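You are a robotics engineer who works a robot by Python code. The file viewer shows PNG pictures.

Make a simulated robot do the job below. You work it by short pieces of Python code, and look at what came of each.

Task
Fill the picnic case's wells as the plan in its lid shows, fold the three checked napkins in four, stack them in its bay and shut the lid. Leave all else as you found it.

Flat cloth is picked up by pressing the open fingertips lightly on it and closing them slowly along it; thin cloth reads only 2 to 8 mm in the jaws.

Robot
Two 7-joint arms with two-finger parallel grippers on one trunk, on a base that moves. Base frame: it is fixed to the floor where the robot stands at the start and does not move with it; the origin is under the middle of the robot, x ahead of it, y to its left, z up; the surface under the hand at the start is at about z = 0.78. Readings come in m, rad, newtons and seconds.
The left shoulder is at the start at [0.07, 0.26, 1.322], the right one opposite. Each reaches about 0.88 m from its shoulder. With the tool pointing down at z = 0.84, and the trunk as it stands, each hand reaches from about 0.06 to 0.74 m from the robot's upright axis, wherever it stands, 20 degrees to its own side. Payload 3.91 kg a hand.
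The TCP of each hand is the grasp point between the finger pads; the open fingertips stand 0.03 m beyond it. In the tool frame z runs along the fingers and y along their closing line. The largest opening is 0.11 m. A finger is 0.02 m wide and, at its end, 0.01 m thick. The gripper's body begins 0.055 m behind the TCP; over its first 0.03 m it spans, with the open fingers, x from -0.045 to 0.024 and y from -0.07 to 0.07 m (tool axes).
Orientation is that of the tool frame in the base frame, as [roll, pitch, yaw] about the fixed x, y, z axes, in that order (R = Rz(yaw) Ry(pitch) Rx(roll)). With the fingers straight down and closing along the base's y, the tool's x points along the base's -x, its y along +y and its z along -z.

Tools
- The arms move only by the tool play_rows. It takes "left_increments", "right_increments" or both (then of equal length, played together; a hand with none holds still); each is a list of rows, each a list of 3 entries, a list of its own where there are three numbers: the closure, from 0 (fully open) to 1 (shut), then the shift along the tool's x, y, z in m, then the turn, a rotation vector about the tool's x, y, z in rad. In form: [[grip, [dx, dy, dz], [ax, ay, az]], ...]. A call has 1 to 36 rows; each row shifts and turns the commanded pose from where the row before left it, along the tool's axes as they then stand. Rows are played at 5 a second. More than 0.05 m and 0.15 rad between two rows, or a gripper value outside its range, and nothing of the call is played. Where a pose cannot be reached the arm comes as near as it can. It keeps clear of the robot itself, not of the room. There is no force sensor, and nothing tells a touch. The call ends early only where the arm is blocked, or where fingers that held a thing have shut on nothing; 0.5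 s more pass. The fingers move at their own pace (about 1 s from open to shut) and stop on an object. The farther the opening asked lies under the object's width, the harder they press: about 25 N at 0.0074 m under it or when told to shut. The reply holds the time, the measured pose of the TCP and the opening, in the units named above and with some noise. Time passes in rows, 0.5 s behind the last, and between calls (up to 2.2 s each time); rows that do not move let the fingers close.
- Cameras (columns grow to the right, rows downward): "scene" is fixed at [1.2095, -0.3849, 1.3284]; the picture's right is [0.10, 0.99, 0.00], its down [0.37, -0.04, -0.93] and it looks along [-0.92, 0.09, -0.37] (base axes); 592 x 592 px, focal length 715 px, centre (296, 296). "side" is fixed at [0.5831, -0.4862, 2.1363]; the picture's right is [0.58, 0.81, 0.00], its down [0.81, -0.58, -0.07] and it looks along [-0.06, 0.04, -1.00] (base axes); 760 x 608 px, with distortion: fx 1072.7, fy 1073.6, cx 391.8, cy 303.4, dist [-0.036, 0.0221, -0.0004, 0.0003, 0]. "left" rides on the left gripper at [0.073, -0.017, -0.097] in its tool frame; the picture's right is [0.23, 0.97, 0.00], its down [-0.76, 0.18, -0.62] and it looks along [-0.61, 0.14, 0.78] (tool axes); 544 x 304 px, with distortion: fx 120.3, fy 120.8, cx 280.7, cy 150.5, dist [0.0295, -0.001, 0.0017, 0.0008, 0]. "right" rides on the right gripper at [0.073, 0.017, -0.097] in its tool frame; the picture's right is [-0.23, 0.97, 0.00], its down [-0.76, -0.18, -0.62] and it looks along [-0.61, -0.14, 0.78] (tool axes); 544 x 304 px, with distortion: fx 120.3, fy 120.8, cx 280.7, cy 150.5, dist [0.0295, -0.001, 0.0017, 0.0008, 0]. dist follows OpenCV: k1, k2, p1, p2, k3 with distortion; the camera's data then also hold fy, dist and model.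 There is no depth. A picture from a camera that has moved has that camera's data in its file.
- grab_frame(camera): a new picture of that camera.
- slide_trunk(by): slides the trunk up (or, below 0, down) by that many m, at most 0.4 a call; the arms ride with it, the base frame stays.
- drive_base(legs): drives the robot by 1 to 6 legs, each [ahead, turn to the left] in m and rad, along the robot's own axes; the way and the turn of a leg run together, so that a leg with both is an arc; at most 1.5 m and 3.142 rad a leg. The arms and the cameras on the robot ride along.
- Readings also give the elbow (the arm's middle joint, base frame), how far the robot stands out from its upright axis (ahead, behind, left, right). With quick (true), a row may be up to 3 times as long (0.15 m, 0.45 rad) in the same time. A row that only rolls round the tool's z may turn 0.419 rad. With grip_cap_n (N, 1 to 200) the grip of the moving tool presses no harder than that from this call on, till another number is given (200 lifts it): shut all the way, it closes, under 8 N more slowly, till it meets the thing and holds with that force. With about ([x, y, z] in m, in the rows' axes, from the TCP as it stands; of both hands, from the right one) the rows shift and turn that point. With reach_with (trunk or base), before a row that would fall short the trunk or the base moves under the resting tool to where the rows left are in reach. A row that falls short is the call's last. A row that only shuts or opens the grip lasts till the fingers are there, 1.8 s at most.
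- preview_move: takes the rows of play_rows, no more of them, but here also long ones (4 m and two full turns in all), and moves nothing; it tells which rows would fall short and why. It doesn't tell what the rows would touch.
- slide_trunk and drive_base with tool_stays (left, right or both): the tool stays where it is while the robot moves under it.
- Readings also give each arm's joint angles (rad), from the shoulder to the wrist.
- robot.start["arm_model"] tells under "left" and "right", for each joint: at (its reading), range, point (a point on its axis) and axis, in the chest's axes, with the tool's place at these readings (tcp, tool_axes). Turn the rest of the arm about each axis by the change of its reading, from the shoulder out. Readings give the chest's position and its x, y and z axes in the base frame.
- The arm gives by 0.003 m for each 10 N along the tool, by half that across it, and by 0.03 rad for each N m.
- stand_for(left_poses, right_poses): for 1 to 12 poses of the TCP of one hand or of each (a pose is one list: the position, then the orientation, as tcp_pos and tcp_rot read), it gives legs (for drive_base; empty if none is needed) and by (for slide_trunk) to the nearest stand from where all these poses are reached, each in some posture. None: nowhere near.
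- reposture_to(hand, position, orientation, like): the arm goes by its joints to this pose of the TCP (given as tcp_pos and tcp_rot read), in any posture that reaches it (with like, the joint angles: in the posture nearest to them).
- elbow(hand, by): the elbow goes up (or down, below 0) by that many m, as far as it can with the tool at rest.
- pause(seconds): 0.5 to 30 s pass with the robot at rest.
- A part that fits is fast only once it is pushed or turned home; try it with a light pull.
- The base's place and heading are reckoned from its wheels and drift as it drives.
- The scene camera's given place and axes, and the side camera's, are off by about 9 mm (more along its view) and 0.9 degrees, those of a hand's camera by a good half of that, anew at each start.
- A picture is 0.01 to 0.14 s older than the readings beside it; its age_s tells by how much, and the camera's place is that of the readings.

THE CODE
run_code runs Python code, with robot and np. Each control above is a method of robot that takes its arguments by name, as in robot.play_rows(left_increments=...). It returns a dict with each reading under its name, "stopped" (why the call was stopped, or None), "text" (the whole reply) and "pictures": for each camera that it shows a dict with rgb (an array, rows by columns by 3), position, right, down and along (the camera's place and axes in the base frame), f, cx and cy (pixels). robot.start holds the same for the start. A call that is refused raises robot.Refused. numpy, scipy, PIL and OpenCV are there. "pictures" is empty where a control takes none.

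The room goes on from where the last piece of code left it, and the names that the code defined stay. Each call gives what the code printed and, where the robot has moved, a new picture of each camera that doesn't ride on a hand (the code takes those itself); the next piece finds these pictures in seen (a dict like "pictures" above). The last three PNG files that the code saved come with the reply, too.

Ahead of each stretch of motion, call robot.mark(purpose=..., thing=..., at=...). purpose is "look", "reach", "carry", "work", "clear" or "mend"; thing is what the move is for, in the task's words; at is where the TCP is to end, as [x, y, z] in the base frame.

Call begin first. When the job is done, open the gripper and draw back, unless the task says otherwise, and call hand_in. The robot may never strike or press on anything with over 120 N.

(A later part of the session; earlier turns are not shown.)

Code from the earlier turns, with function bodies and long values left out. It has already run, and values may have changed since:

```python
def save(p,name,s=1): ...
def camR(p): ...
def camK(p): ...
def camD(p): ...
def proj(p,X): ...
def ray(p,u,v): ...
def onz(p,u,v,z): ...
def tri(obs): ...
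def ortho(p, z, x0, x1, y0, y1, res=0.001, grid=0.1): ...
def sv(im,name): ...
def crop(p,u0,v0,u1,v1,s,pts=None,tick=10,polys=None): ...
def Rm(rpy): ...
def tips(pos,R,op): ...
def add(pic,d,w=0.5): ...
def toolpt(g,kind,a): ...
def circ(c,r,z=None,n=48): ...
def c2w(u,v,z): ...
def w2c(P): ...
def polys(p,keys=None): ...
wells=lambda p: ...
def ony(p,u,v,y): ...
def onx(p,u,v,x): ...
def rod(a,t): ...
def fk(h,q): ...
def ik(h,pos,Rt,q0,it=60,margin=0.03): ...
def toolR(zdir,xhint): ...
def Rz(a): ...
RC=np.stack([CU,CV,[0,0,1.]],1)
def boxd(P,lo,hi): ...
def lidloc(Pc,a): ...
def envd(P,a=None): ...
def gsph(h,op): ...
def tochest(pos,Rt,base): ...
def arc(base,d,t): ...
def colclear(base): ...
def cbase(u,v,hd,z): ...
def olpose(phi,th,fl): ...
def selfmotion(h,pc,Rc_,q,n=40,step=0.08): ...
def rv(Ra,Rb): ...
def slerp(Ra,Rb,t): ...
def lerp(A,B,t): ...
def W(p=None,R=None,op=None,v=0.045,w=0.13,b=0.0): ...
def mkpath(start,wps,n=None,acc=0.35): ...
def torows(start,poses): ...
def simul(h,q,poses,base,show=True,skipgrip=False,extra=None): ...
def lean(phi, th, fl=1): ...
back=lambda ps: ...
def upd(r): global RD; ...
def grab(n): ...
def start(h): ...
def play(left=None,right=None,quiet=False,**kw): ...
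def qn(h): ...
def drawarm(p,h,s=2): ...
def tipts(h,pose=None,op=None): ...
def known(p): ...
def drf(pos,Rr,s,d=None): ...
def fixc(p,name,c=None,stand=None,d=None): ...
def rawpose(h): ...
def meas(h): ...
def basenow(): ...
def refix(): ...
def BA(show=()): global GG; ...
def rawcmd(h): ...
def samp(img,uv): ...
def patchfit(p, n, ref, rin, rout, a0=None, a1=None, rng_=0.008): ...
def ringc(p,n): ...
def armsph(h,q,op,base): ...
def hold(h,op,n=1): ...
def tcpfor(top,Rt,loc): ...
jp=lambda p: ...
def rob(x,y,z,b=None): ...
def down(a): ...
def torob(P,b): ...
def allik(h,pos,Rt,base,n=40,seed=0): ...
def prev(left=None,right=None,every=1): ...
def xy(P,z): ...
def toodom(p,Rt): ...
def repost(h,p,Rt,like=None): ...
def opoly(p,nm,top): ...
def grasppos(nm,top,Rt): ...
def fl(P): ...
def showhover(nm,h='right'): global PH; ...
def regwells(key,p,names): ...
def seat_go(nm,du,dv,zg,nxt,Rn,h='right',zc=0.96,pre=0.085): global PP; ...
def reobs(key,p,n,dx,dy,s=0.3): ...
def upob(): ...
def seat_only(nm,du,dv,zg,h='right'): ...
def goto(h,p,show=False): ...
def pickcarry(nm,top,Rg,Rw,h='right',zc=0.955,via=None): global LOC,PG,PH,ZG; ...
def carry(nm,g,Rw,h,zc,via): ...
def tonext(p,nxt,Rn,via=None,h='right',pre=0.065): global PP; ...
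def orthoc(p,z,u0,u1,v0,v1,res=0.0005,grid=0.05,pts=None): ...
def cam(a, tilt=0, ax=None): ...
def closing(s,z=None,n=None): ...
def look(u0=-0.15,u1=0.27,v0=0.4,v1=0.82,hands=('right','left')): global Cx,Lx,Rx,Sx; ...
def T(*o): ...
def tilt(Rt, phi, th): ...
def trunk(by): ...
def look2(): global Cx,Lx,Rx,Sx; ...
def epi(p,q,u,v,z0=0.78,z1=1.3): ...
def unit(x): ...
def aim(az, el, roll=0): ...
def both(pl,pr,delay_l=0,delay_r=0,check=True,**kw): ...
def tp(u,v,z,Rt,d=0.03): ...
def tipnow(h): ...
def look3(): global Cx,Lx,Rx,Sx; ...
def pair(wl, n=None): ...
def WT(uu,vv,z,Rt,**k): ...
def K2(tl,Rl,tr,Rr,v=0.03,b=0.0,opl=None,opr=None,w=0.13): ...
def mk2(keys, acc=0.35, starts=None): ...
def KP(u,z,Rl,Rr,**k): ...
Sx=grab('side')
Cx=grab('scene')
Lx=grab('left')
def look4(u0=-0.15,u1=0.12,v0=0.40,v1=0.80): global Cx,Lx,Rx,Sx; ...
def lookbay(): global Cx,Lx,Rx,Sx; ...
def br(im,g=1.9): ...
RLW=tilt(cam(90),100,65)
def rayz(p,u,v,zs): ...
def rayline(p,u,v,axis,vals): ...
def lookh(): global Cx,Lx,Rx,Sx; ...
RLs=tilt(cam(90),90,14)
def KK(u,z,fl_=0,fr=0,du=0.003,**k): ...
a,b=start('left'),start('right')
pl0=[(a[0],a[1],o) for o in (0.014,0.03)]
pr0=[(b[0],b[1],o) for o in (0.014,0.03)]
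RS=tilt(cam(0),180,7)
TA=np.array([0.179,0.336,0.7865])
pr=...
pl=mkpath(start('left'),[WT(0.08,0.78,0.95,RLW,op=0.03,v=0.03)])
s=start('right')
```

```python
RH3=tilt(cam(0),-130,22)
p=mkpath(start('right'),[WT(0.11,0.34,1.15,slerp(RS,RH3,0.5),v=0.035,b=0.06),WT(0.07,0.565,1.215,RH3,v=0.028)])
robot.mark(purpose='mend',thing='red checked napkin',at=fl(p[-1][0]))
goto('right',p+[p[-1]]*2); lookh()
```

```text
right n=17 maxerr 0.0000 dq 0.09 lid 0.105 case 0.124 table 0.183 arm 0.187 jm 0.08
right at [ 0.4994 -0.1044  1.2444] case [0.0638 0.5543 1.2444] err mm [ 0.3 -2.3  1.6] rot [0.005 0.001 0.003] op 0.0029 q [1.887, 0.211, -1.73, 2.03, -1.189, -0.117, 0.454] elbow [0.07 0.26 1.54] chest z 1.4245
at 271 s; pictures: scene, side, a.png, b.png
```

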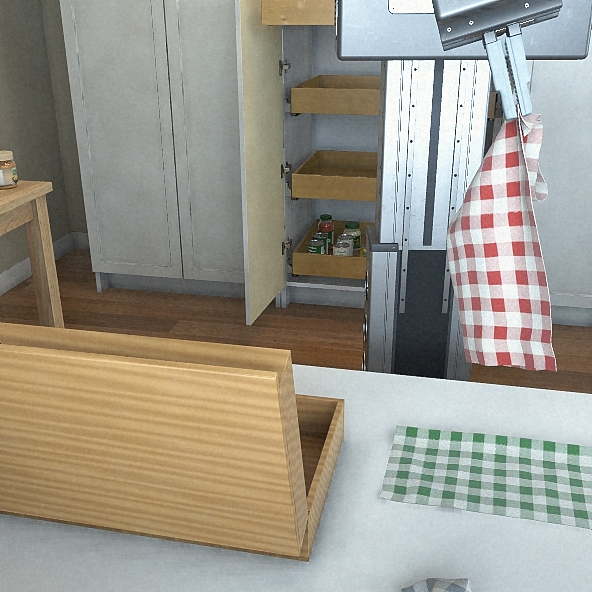

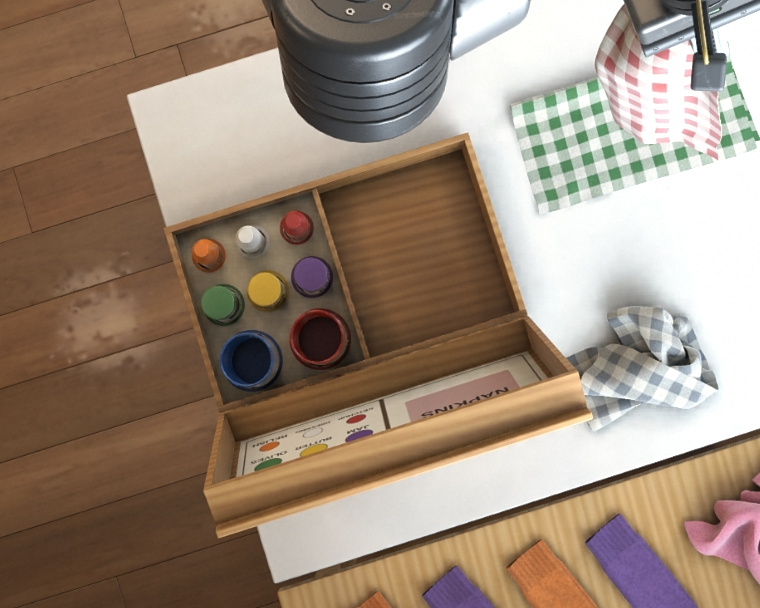

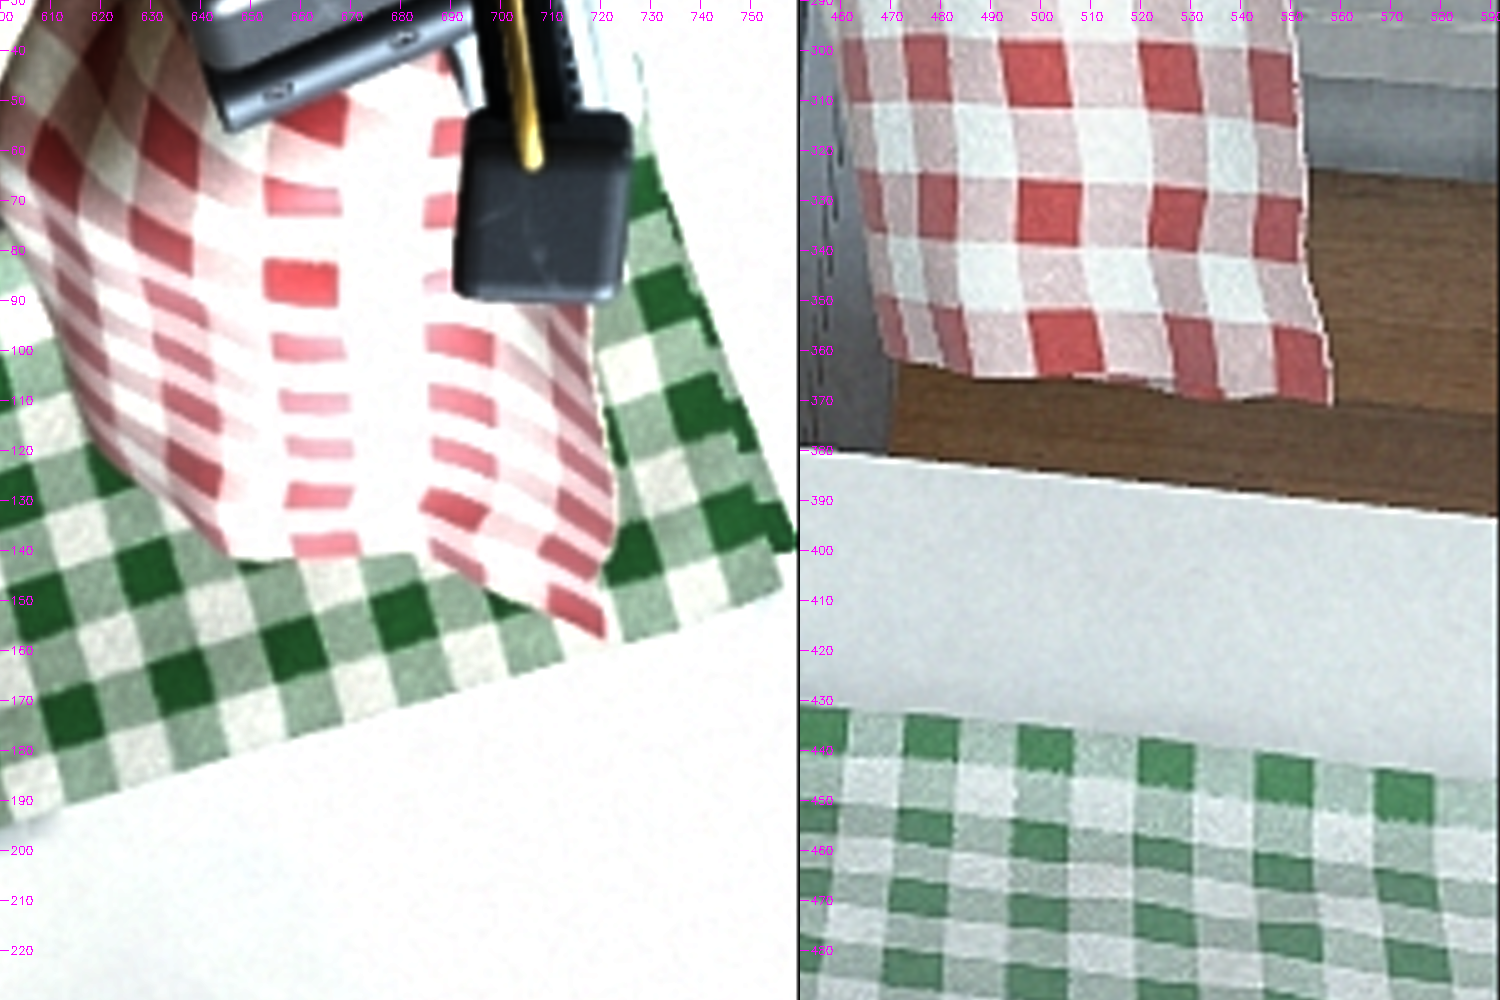

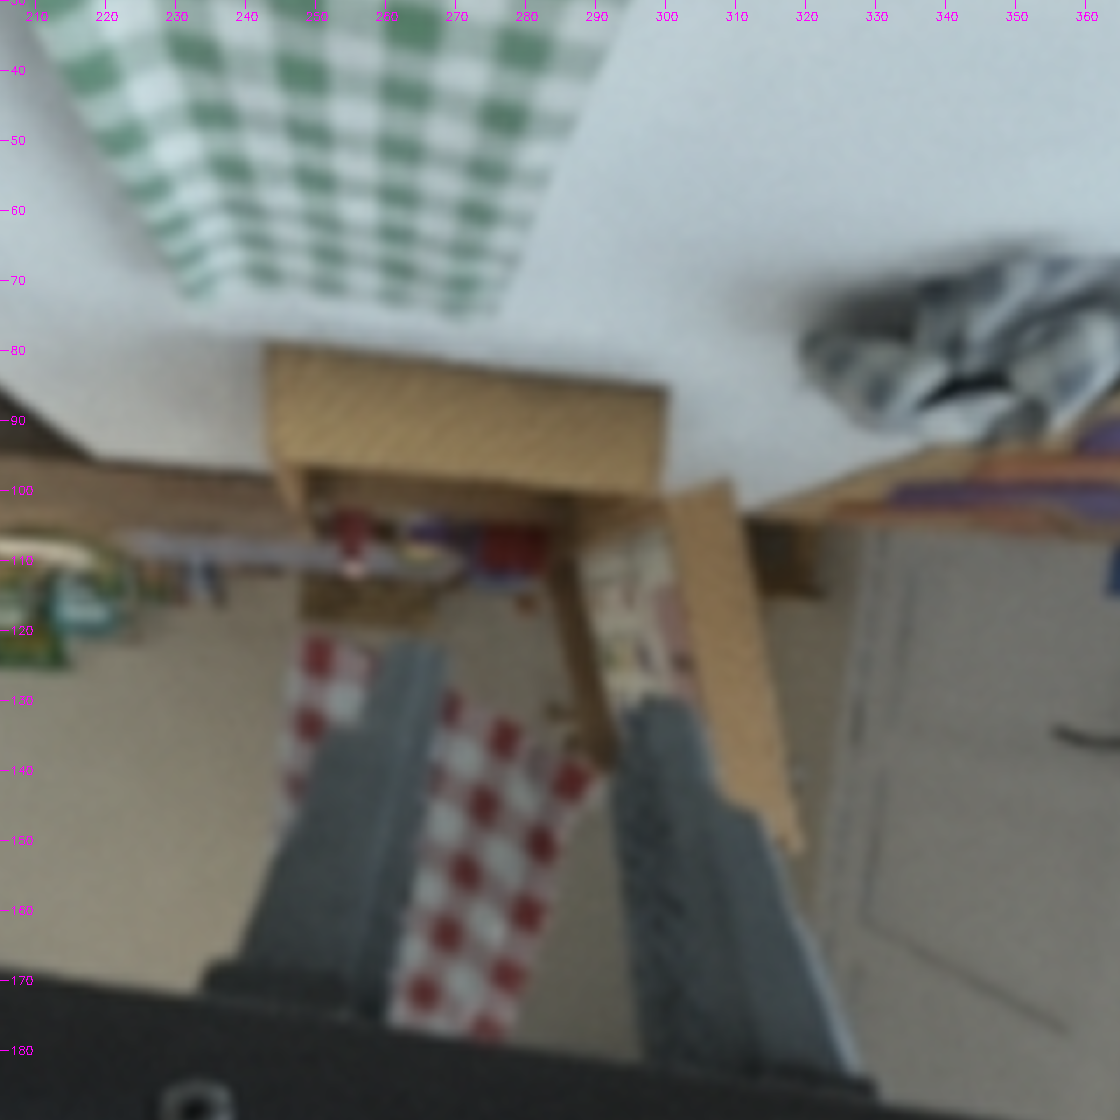

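```python
lookh()
B_=T((Sx,721,158),(Cx,558.5,371)); print(np.round(proj(Lx,B_),1))
sv(crop(Lx,240,112,305,182,15,tick=5,pts=[proj(Lx,B_)]),'b.png')
sv(np.hstack([crop(Cx,440,95,570,235,6,tick=10),crop(Cx,440,235,570,375,6,tick=10)]),'c.png')
```

```text
[0.1379 0.6225 0.9818] [[-0.1, 0.0], [0.1, -0.0]]
[290.4 140.6]
at 273 s; pictures: a.png, b.png, c.png
```

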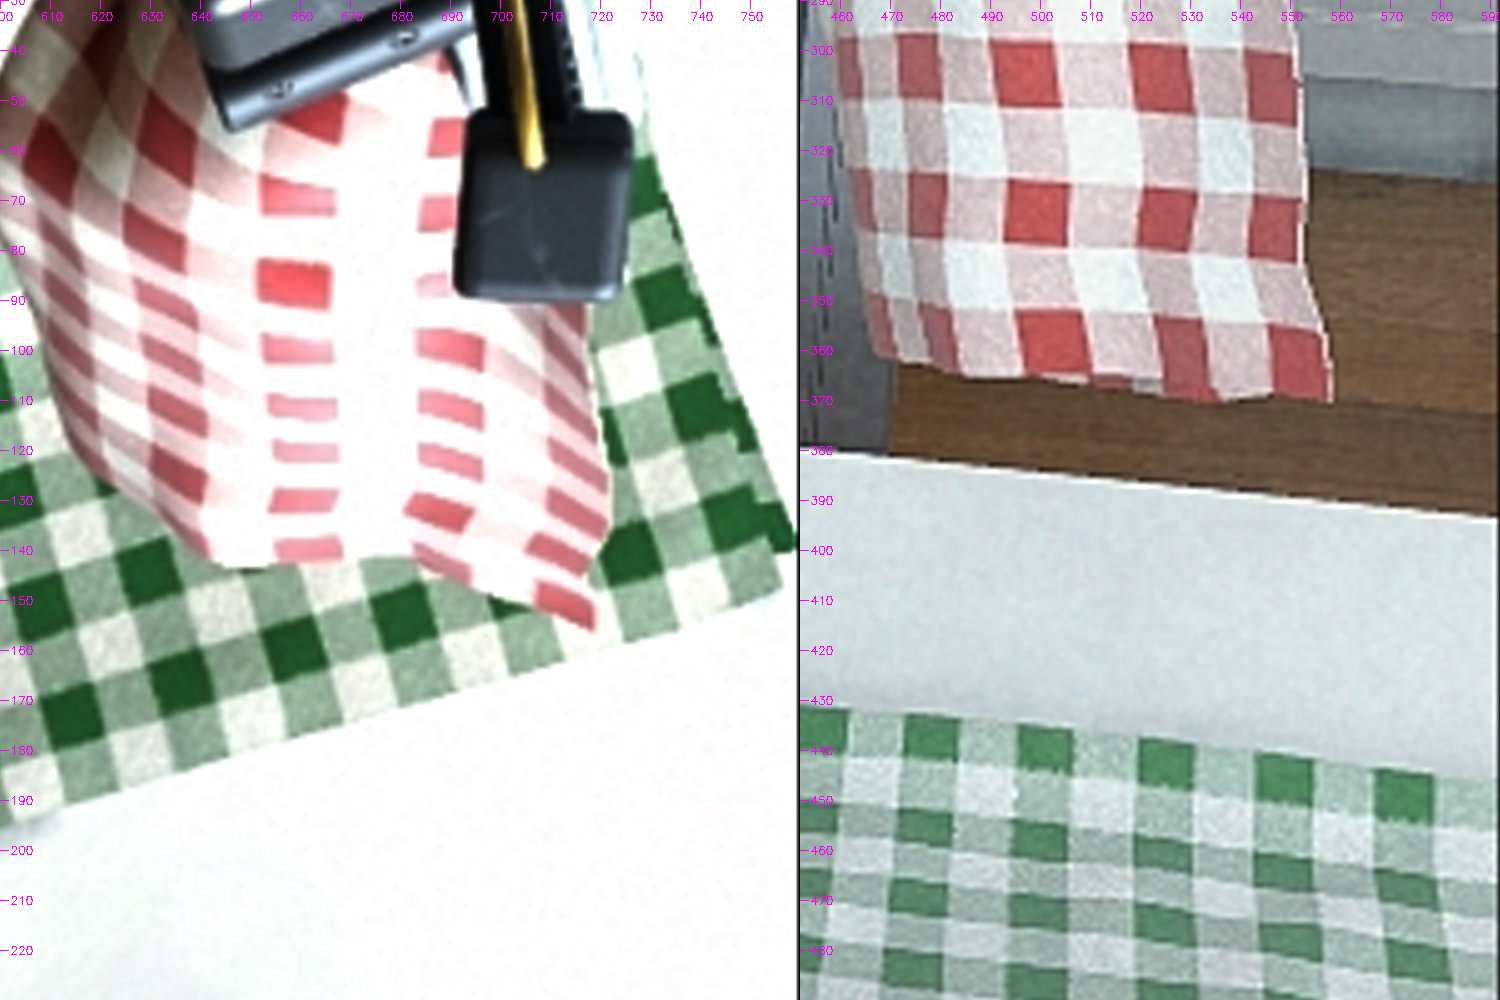

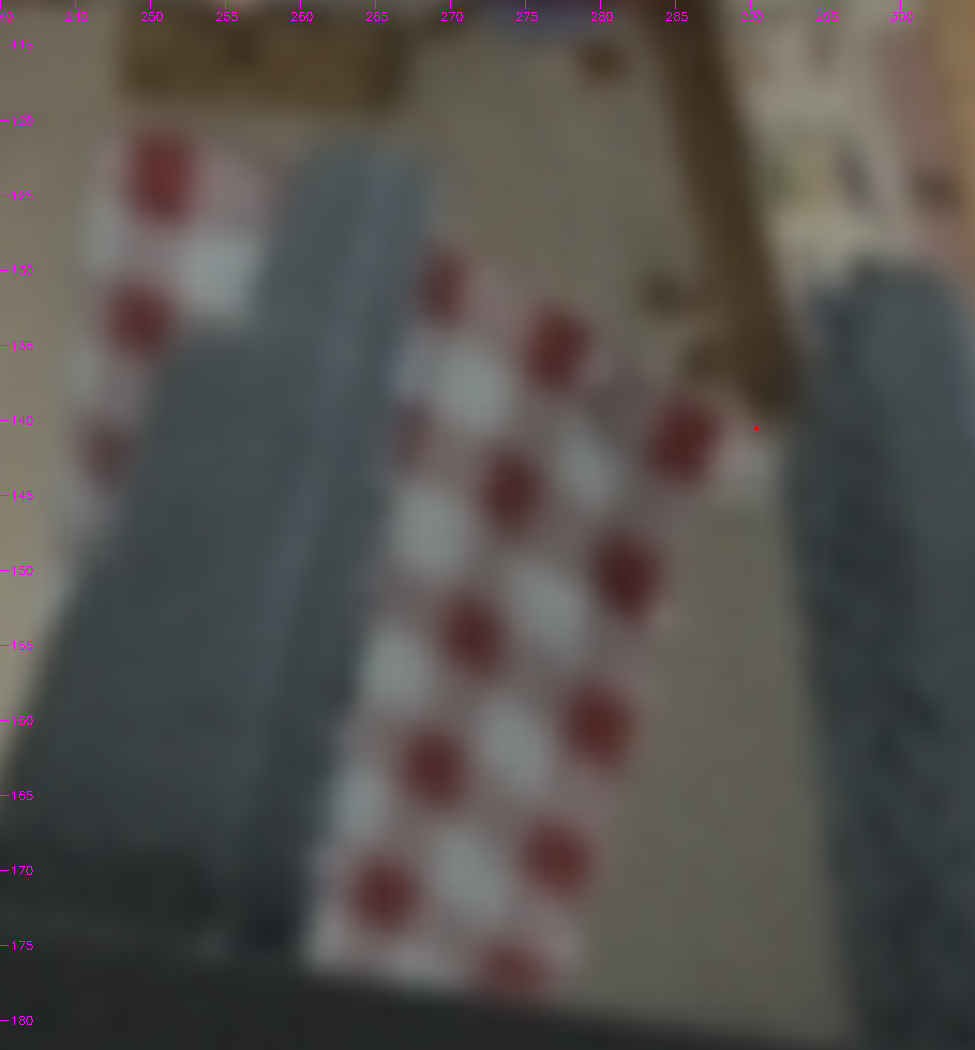

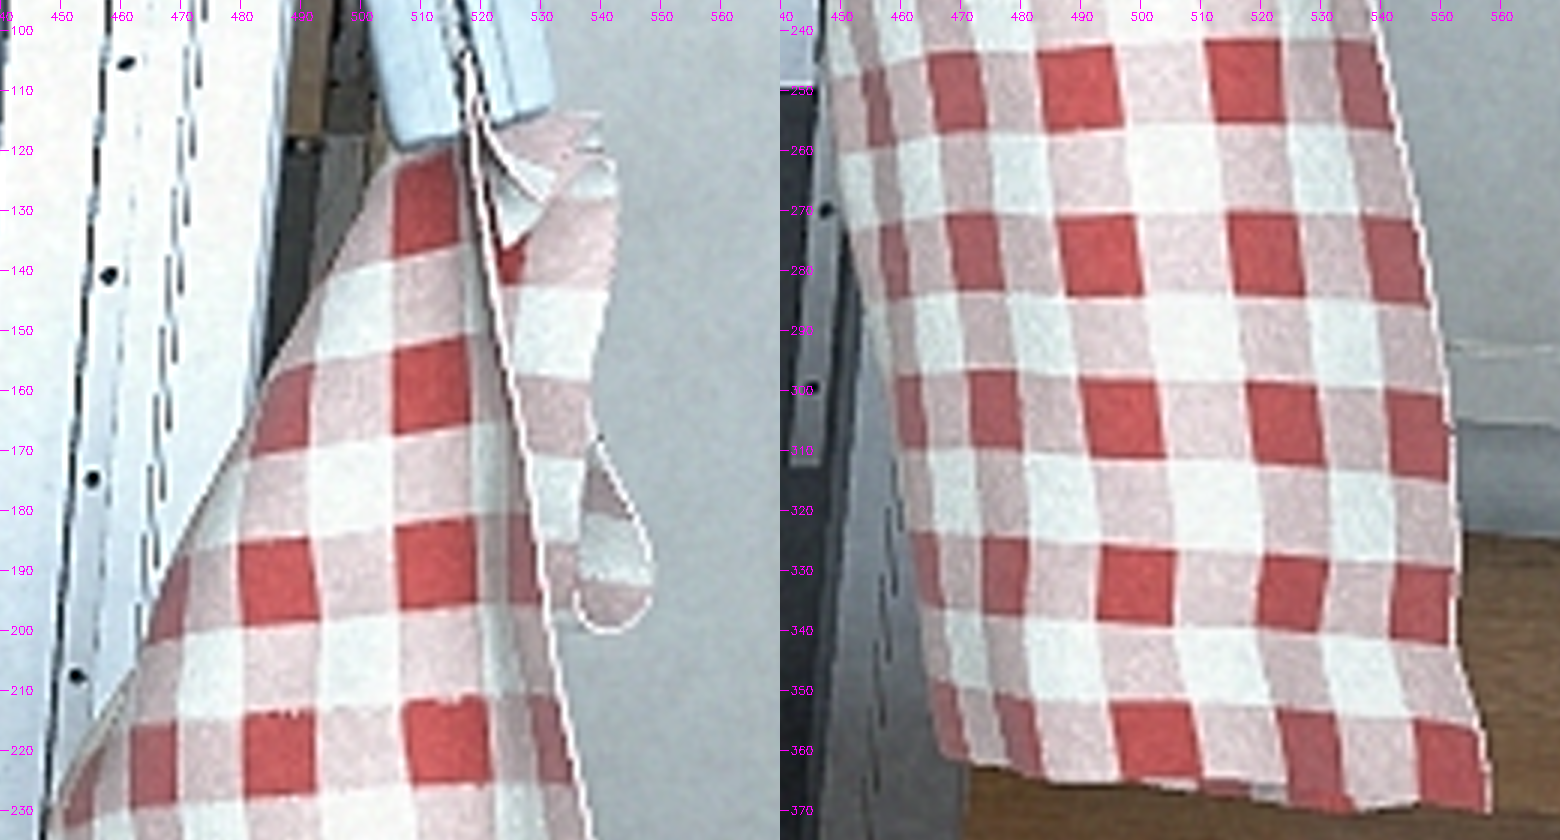

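```python
B_=T((Sx,719,156.3),(Cx,558.5,370.3)); e1=T((Sx,707,151),(Cx,546.5,369.3)); e2=T((Sx,694,148),(Cx,535,370.3)); e3=T((Sx,682.5,142),(Cx,524.5,368)); up=T((Sx,718,144.5),(Cx,552.5,342.5))
d=unit(w2c(e2)-w2c(B_)); e=unit(w2c(up)-w2c(B_)); print(np.round(d,2),np.degrees(np.arctan2(d[1],d[0])),np.round(e,2),np.round(unit(np.cross(d,e)),2))
for az in (-95,-105,-115):
    RL3=aim(az,-5,195); dL=RC.T@RL3[:,2]; TL=w2c(B_)+[0,0,0.009]+0.017*dL
    pl=mkpath(start('left'),[WT(*(TL-0.10*dL),RL3,op=0.034,v=0.03,b=0.03),WT(*(TL-0.045*dL),RL3,v=0.02)]); pf=mkpath(pl[-1],[WT(*TL,RL3,v=0.012)])
    print(az,np.round(simul('left',qn('left'),pl+pf,basenow(),show=False),2),prev(left=pl+pf))
```

```text
[0.1354 0.6221 0.981 ] [[0.6, -0.2], [-0.7, 0.1]]
[0.1253 0.6128 0.9759] [[0.1, -0.0], [-0.1, 0.0]]
[0.1171 0.6028 0.9691] [[0.4, -0.1], [-0.4, 0.1]]
[0.1064 0.5938 0.9653] [[0.1, -0.1], [-0.1, 0.0]]
[0.1259 0.6151 1.0068] [[-0.3, 0.1], [0.4, -0.1]]
[-0.63 -0.66 -0.41] -133.44705166416918 [-0.34 -0.25  0.91] [-0.7   0.71 -0.07]
left n=12 maxerr 0.0139 dq 0.46 lid 0.245 case 0.258 table 0.120 arm 0.160 jm 0.03
-95 [ 0.94  0.04 -1.81  0.18 -0.    1.59  0.64] left hand would fall short: row 5 (row 5: the arm is stretched; short by 0.024 m and 0.07 rad; the last pose is in reach with the trunk moved by -0.1 m; with reach_with the robot looks for a place from which the rows are in reach)
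left n=13 maxerr 0.0503 dq 0.39 lid 0.253 case 0.265 table 0.135 arm 0.177 jm 0.04
-105 [ 0.96 -0.03 -1.91  0.07 -0.    1.76  0.64] left hand would fall short: row 4, 5, 6, 7 (row 4: the arm is stretched; short by 0.009 m and 0.035 rad; the last pose is in reach with the trunk moved by -0.2 m; with reach_with the robot looks for a place from which the rows are in reach)
left n=14 maxerr 0.0813 dq 0.44 lid 0.262 case 0.269 table 0.137 arm 0.192 jm 0.06
-115 [ 1.   -0.04 -2.    0.09 -0.    1.85  0.62] left hand would fall short: row 4, 5, 6, 7, 8 (row 4: the arm is stretched; short by 0.012 m and 0.07 rad; the last pose is in reach with the trunk moved by -0.15 m; with reach_with the robot looks for a place from which the rows are in reach)
at 273 s; pictures: scene, side
```

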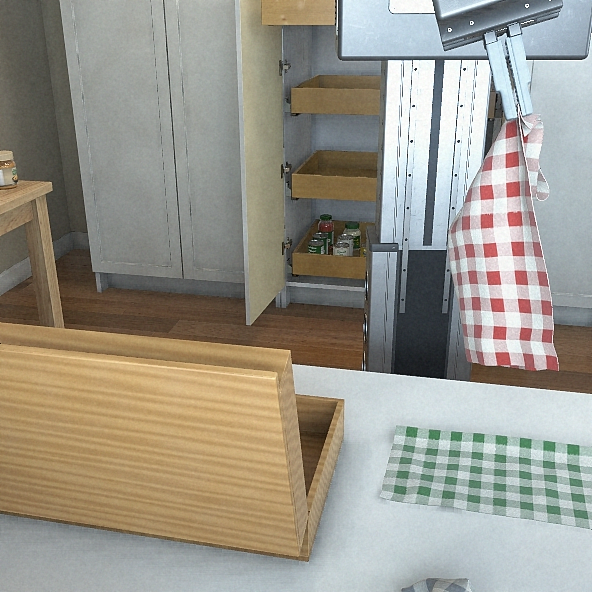

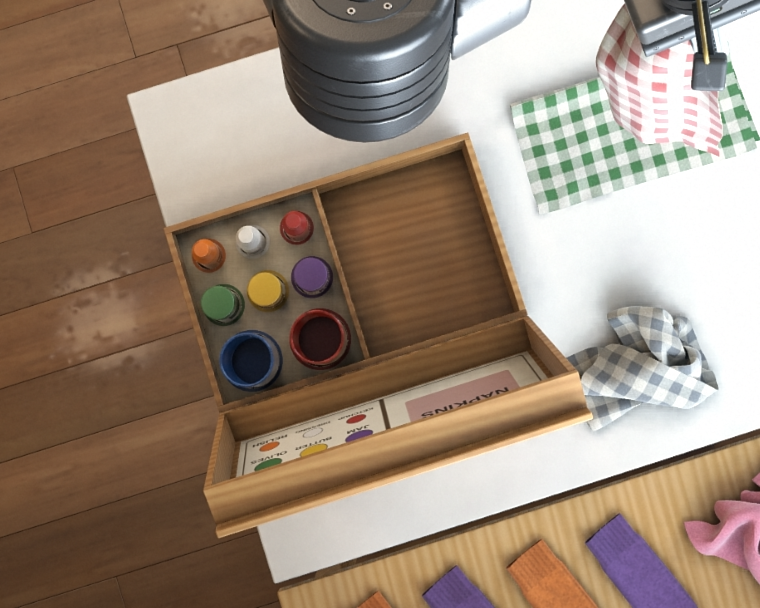

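```python
RH4=tilt(cam(55),-125,22)
pr=mkpath(start('right'),[WT(0.085,0.545,1.215,RH4,v=0.02,w=0.11)])
RL3=aim(-86,-10,180)
pl=mkpath(start('left'),[WT(0.085,0.70,0.995,RL3,op=0.034,v=0.02)],n=len(pr)+3)
robot.mark(purpose='mend',thing='red checked napkin',at=fl(tp(0.09,0.615,0.985,RL3)))
both(pl,pr); lookh()
```

```text
left n=14 maxerr 0.0001 dq 0.02 lid 0.354 case 0.344 table 0.138 arm 0.201 jm 0.84
right n=14 maxerr 0.0001 dq 0.11 lid 0.303 case 0.401 table 0.431 arm 0.393 jm 0.28
left at [0.5733 0.0567 1.0015] case [0.0838 0.7304 1.0015] err mm [1.1 0.6 1.3] rot [0.005 0.003 0.002] op 0.0328 q [0.967, 0.555, -1.606, 0.984, -0.428, 1.103, 0.548] elbow [-0.15  0.97  1.23] chest z 1.4247
right at [ 0.5085 -0.1281  1.2443] case [0.0797 0.5346 1.2443] err mm [ 0.7 -1.5  1.5] rot [0.004 0.002 0.003] op 0.0029 q [1.909, 0.29, -1.787, 2.026, -1.101, -0.079, -0.586] elbow [0.07 0.23 1.54] chest z 1.4247
at 277 s; pictures: scene, side, a.png, b.png
```

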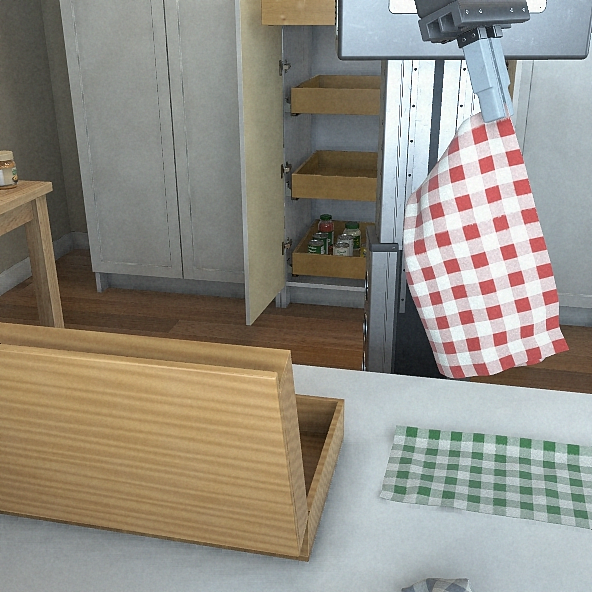

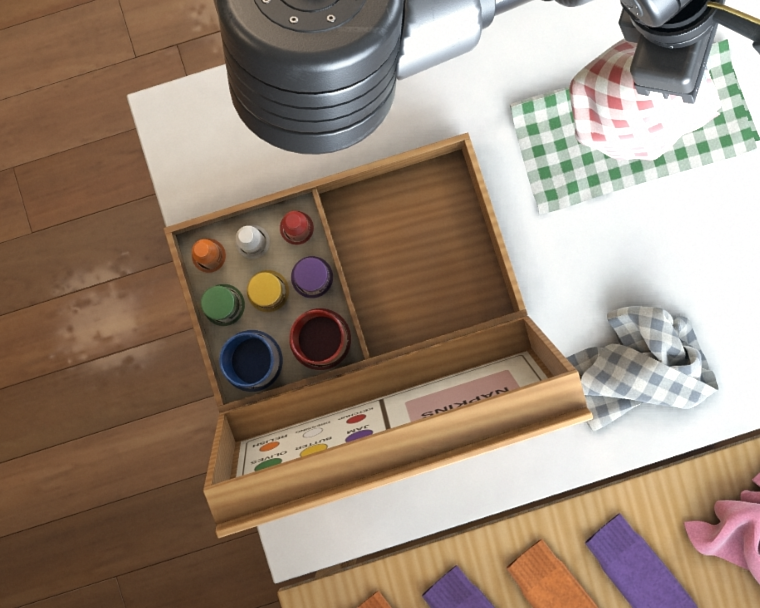

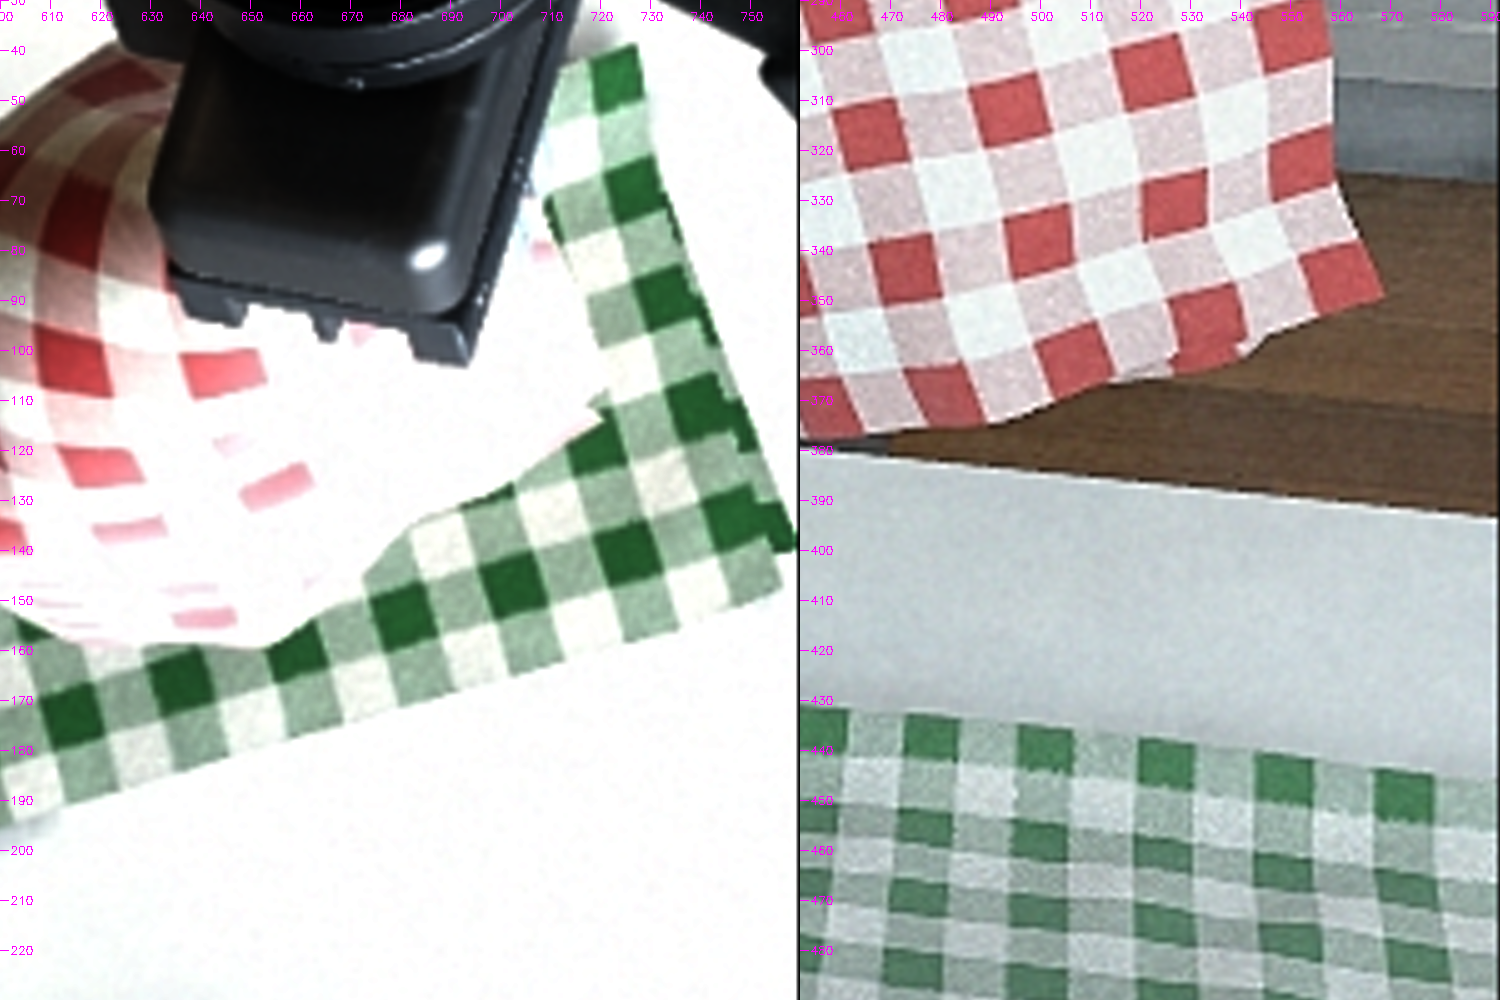

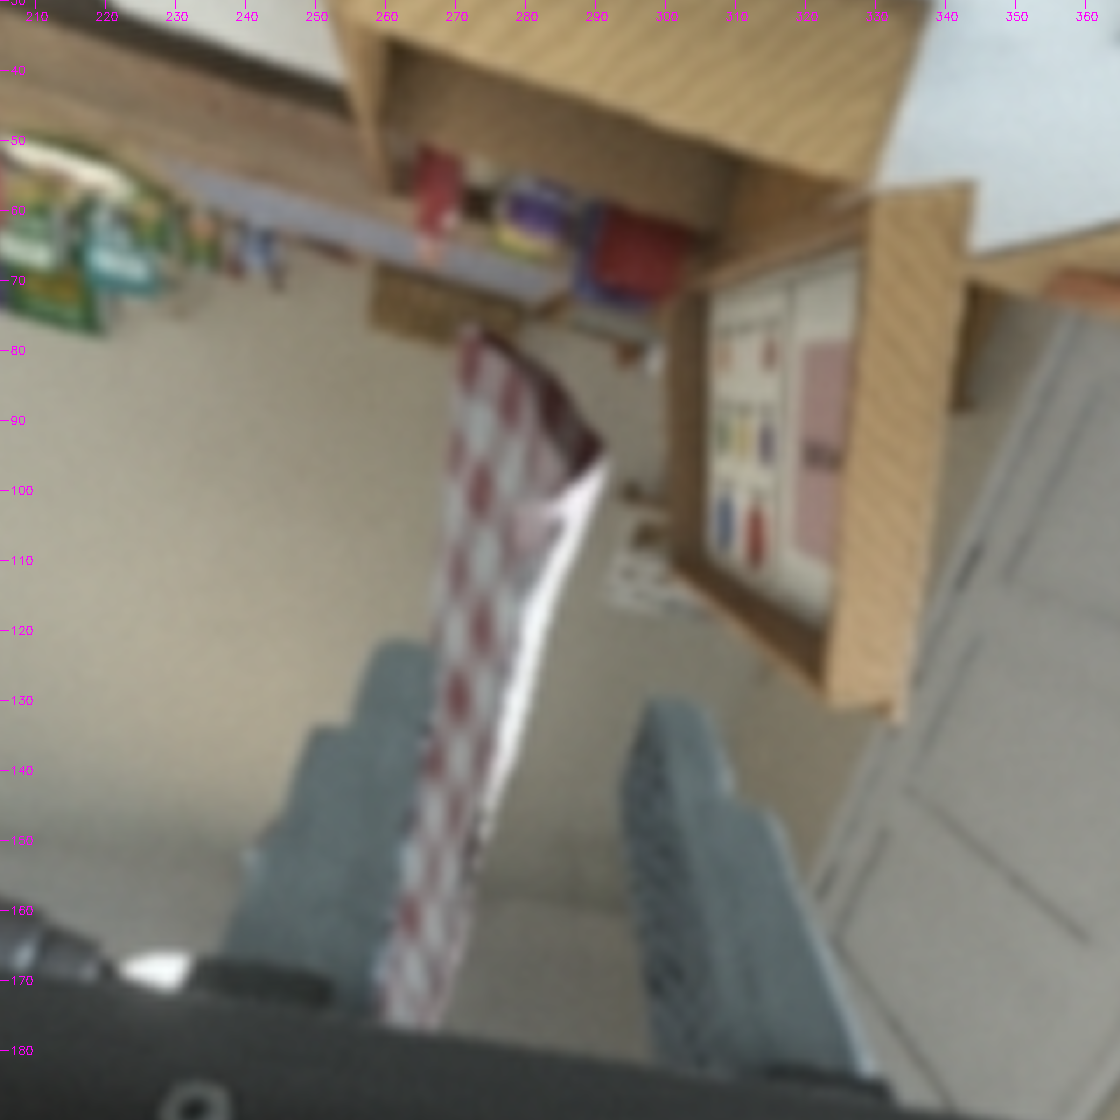

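```python
B0=T((Sx,721.5,114),(Cx,568.5,349.3)); T((Lx,278,103),(Cx,568.5,349.3))
lookh()
```

```text
[0.0926 0.6372 0.9851] [[-0.4, 0.2], [0.5, -0.1]]
[0.0796 0.6392 0.9751] [[-1.3, 1.9], [-0.4, 3.1]]
at 277 s; pictures: a.png, b.png
```

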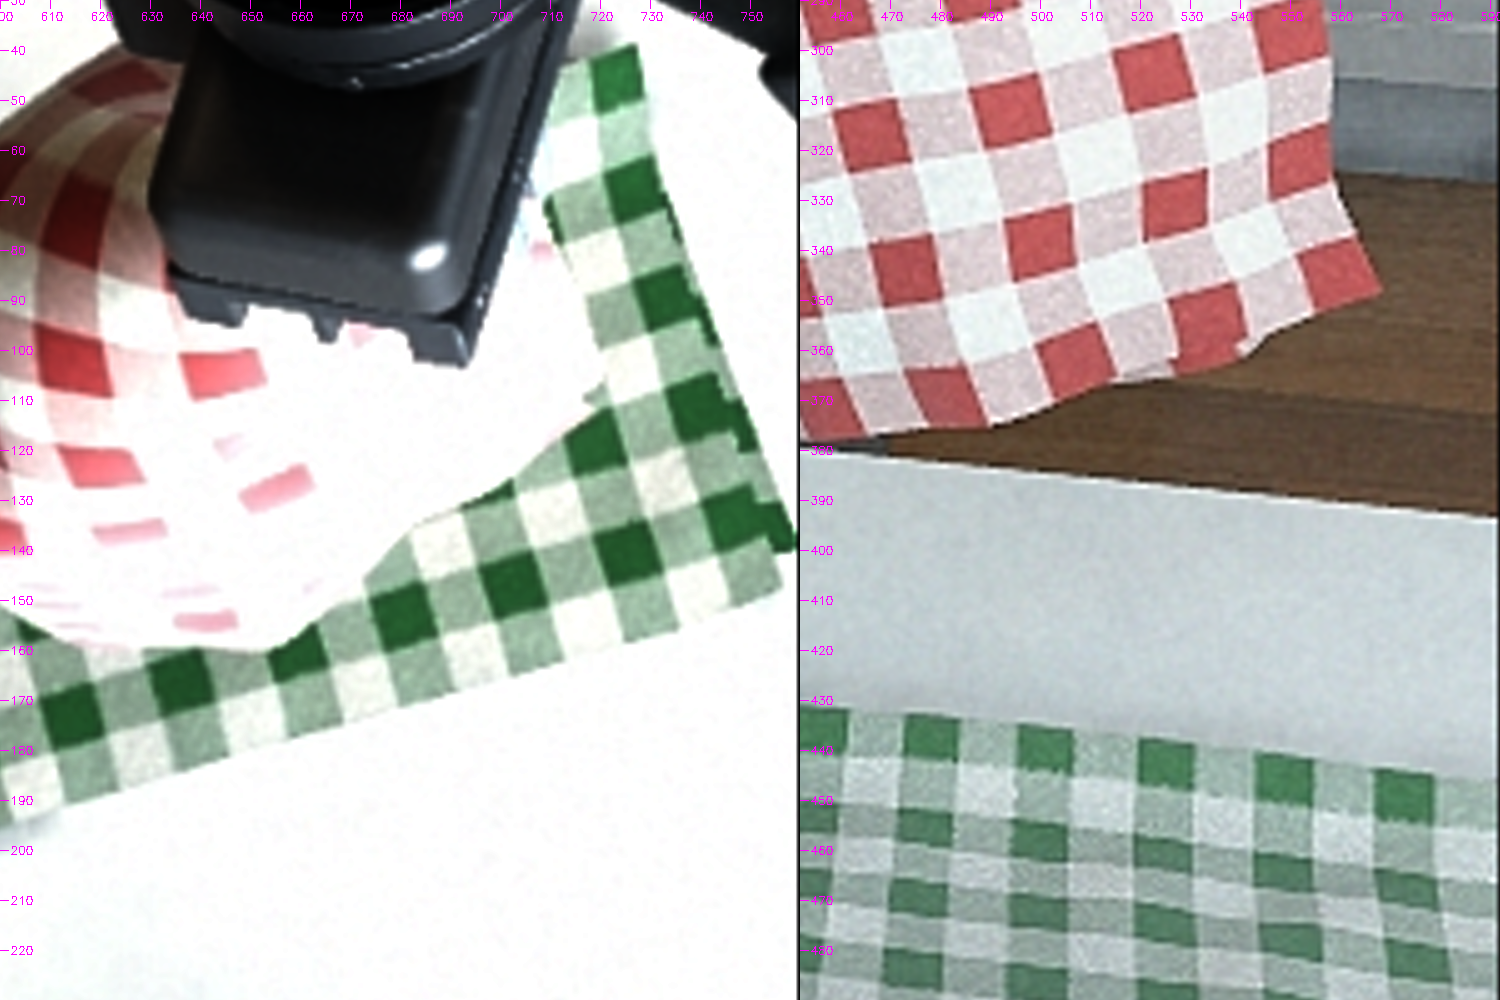

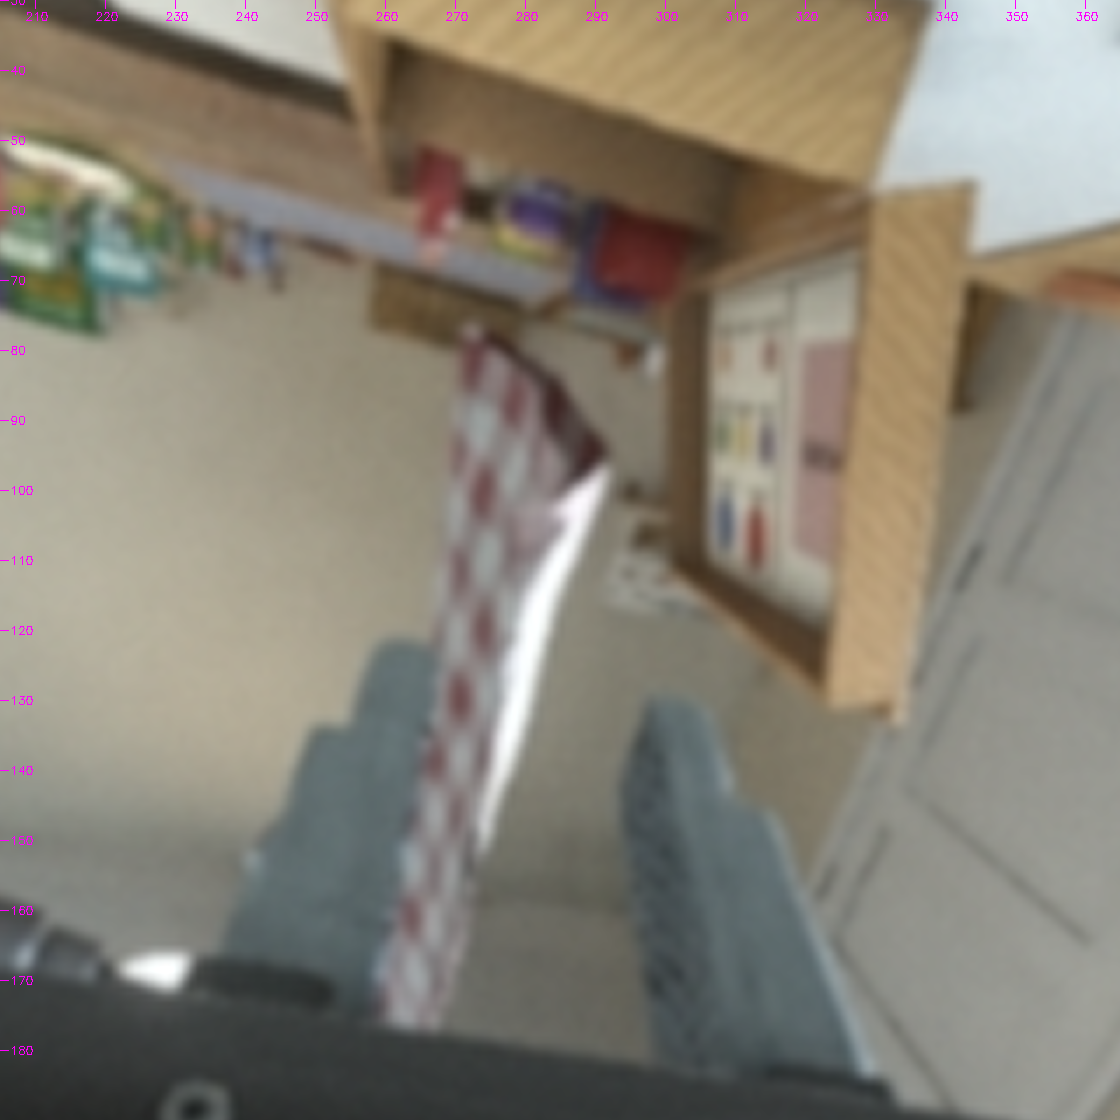

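```python
TL=np.array([0.090,0.618,0.9865])
p=mkpath(start('left'),[WT(0.088,0.655,0.992,RL3,op=0.036,v=0.02,b=0.01),WT(*TL,RL3,v=0.014)])
p+=[(p[-1][0],RL3,o) for o in (0.022,0.0,0.0)]
goto('left',p); lookh()
```

```text
left n=9 maxerr 0.0001 dq 0.04 lid 0.279 case 0.268 table 0.131 arm 0.183 jm 0.86
left at [ 0.5516 -0.0232  0.9922] case [0.0881 0.6477 0.9922] err mm [0.2 0.2 0.5] rot [0.006 0.002 0.002] op 0.0017 q [0.915, 0.454, -1.543, 1.044, -0.417, 0.934, 0.572] elbow [-0.14  0.94  1.21] chest z 1.4247
at 280 s; pictures: scene, side, a.png, b.png
```

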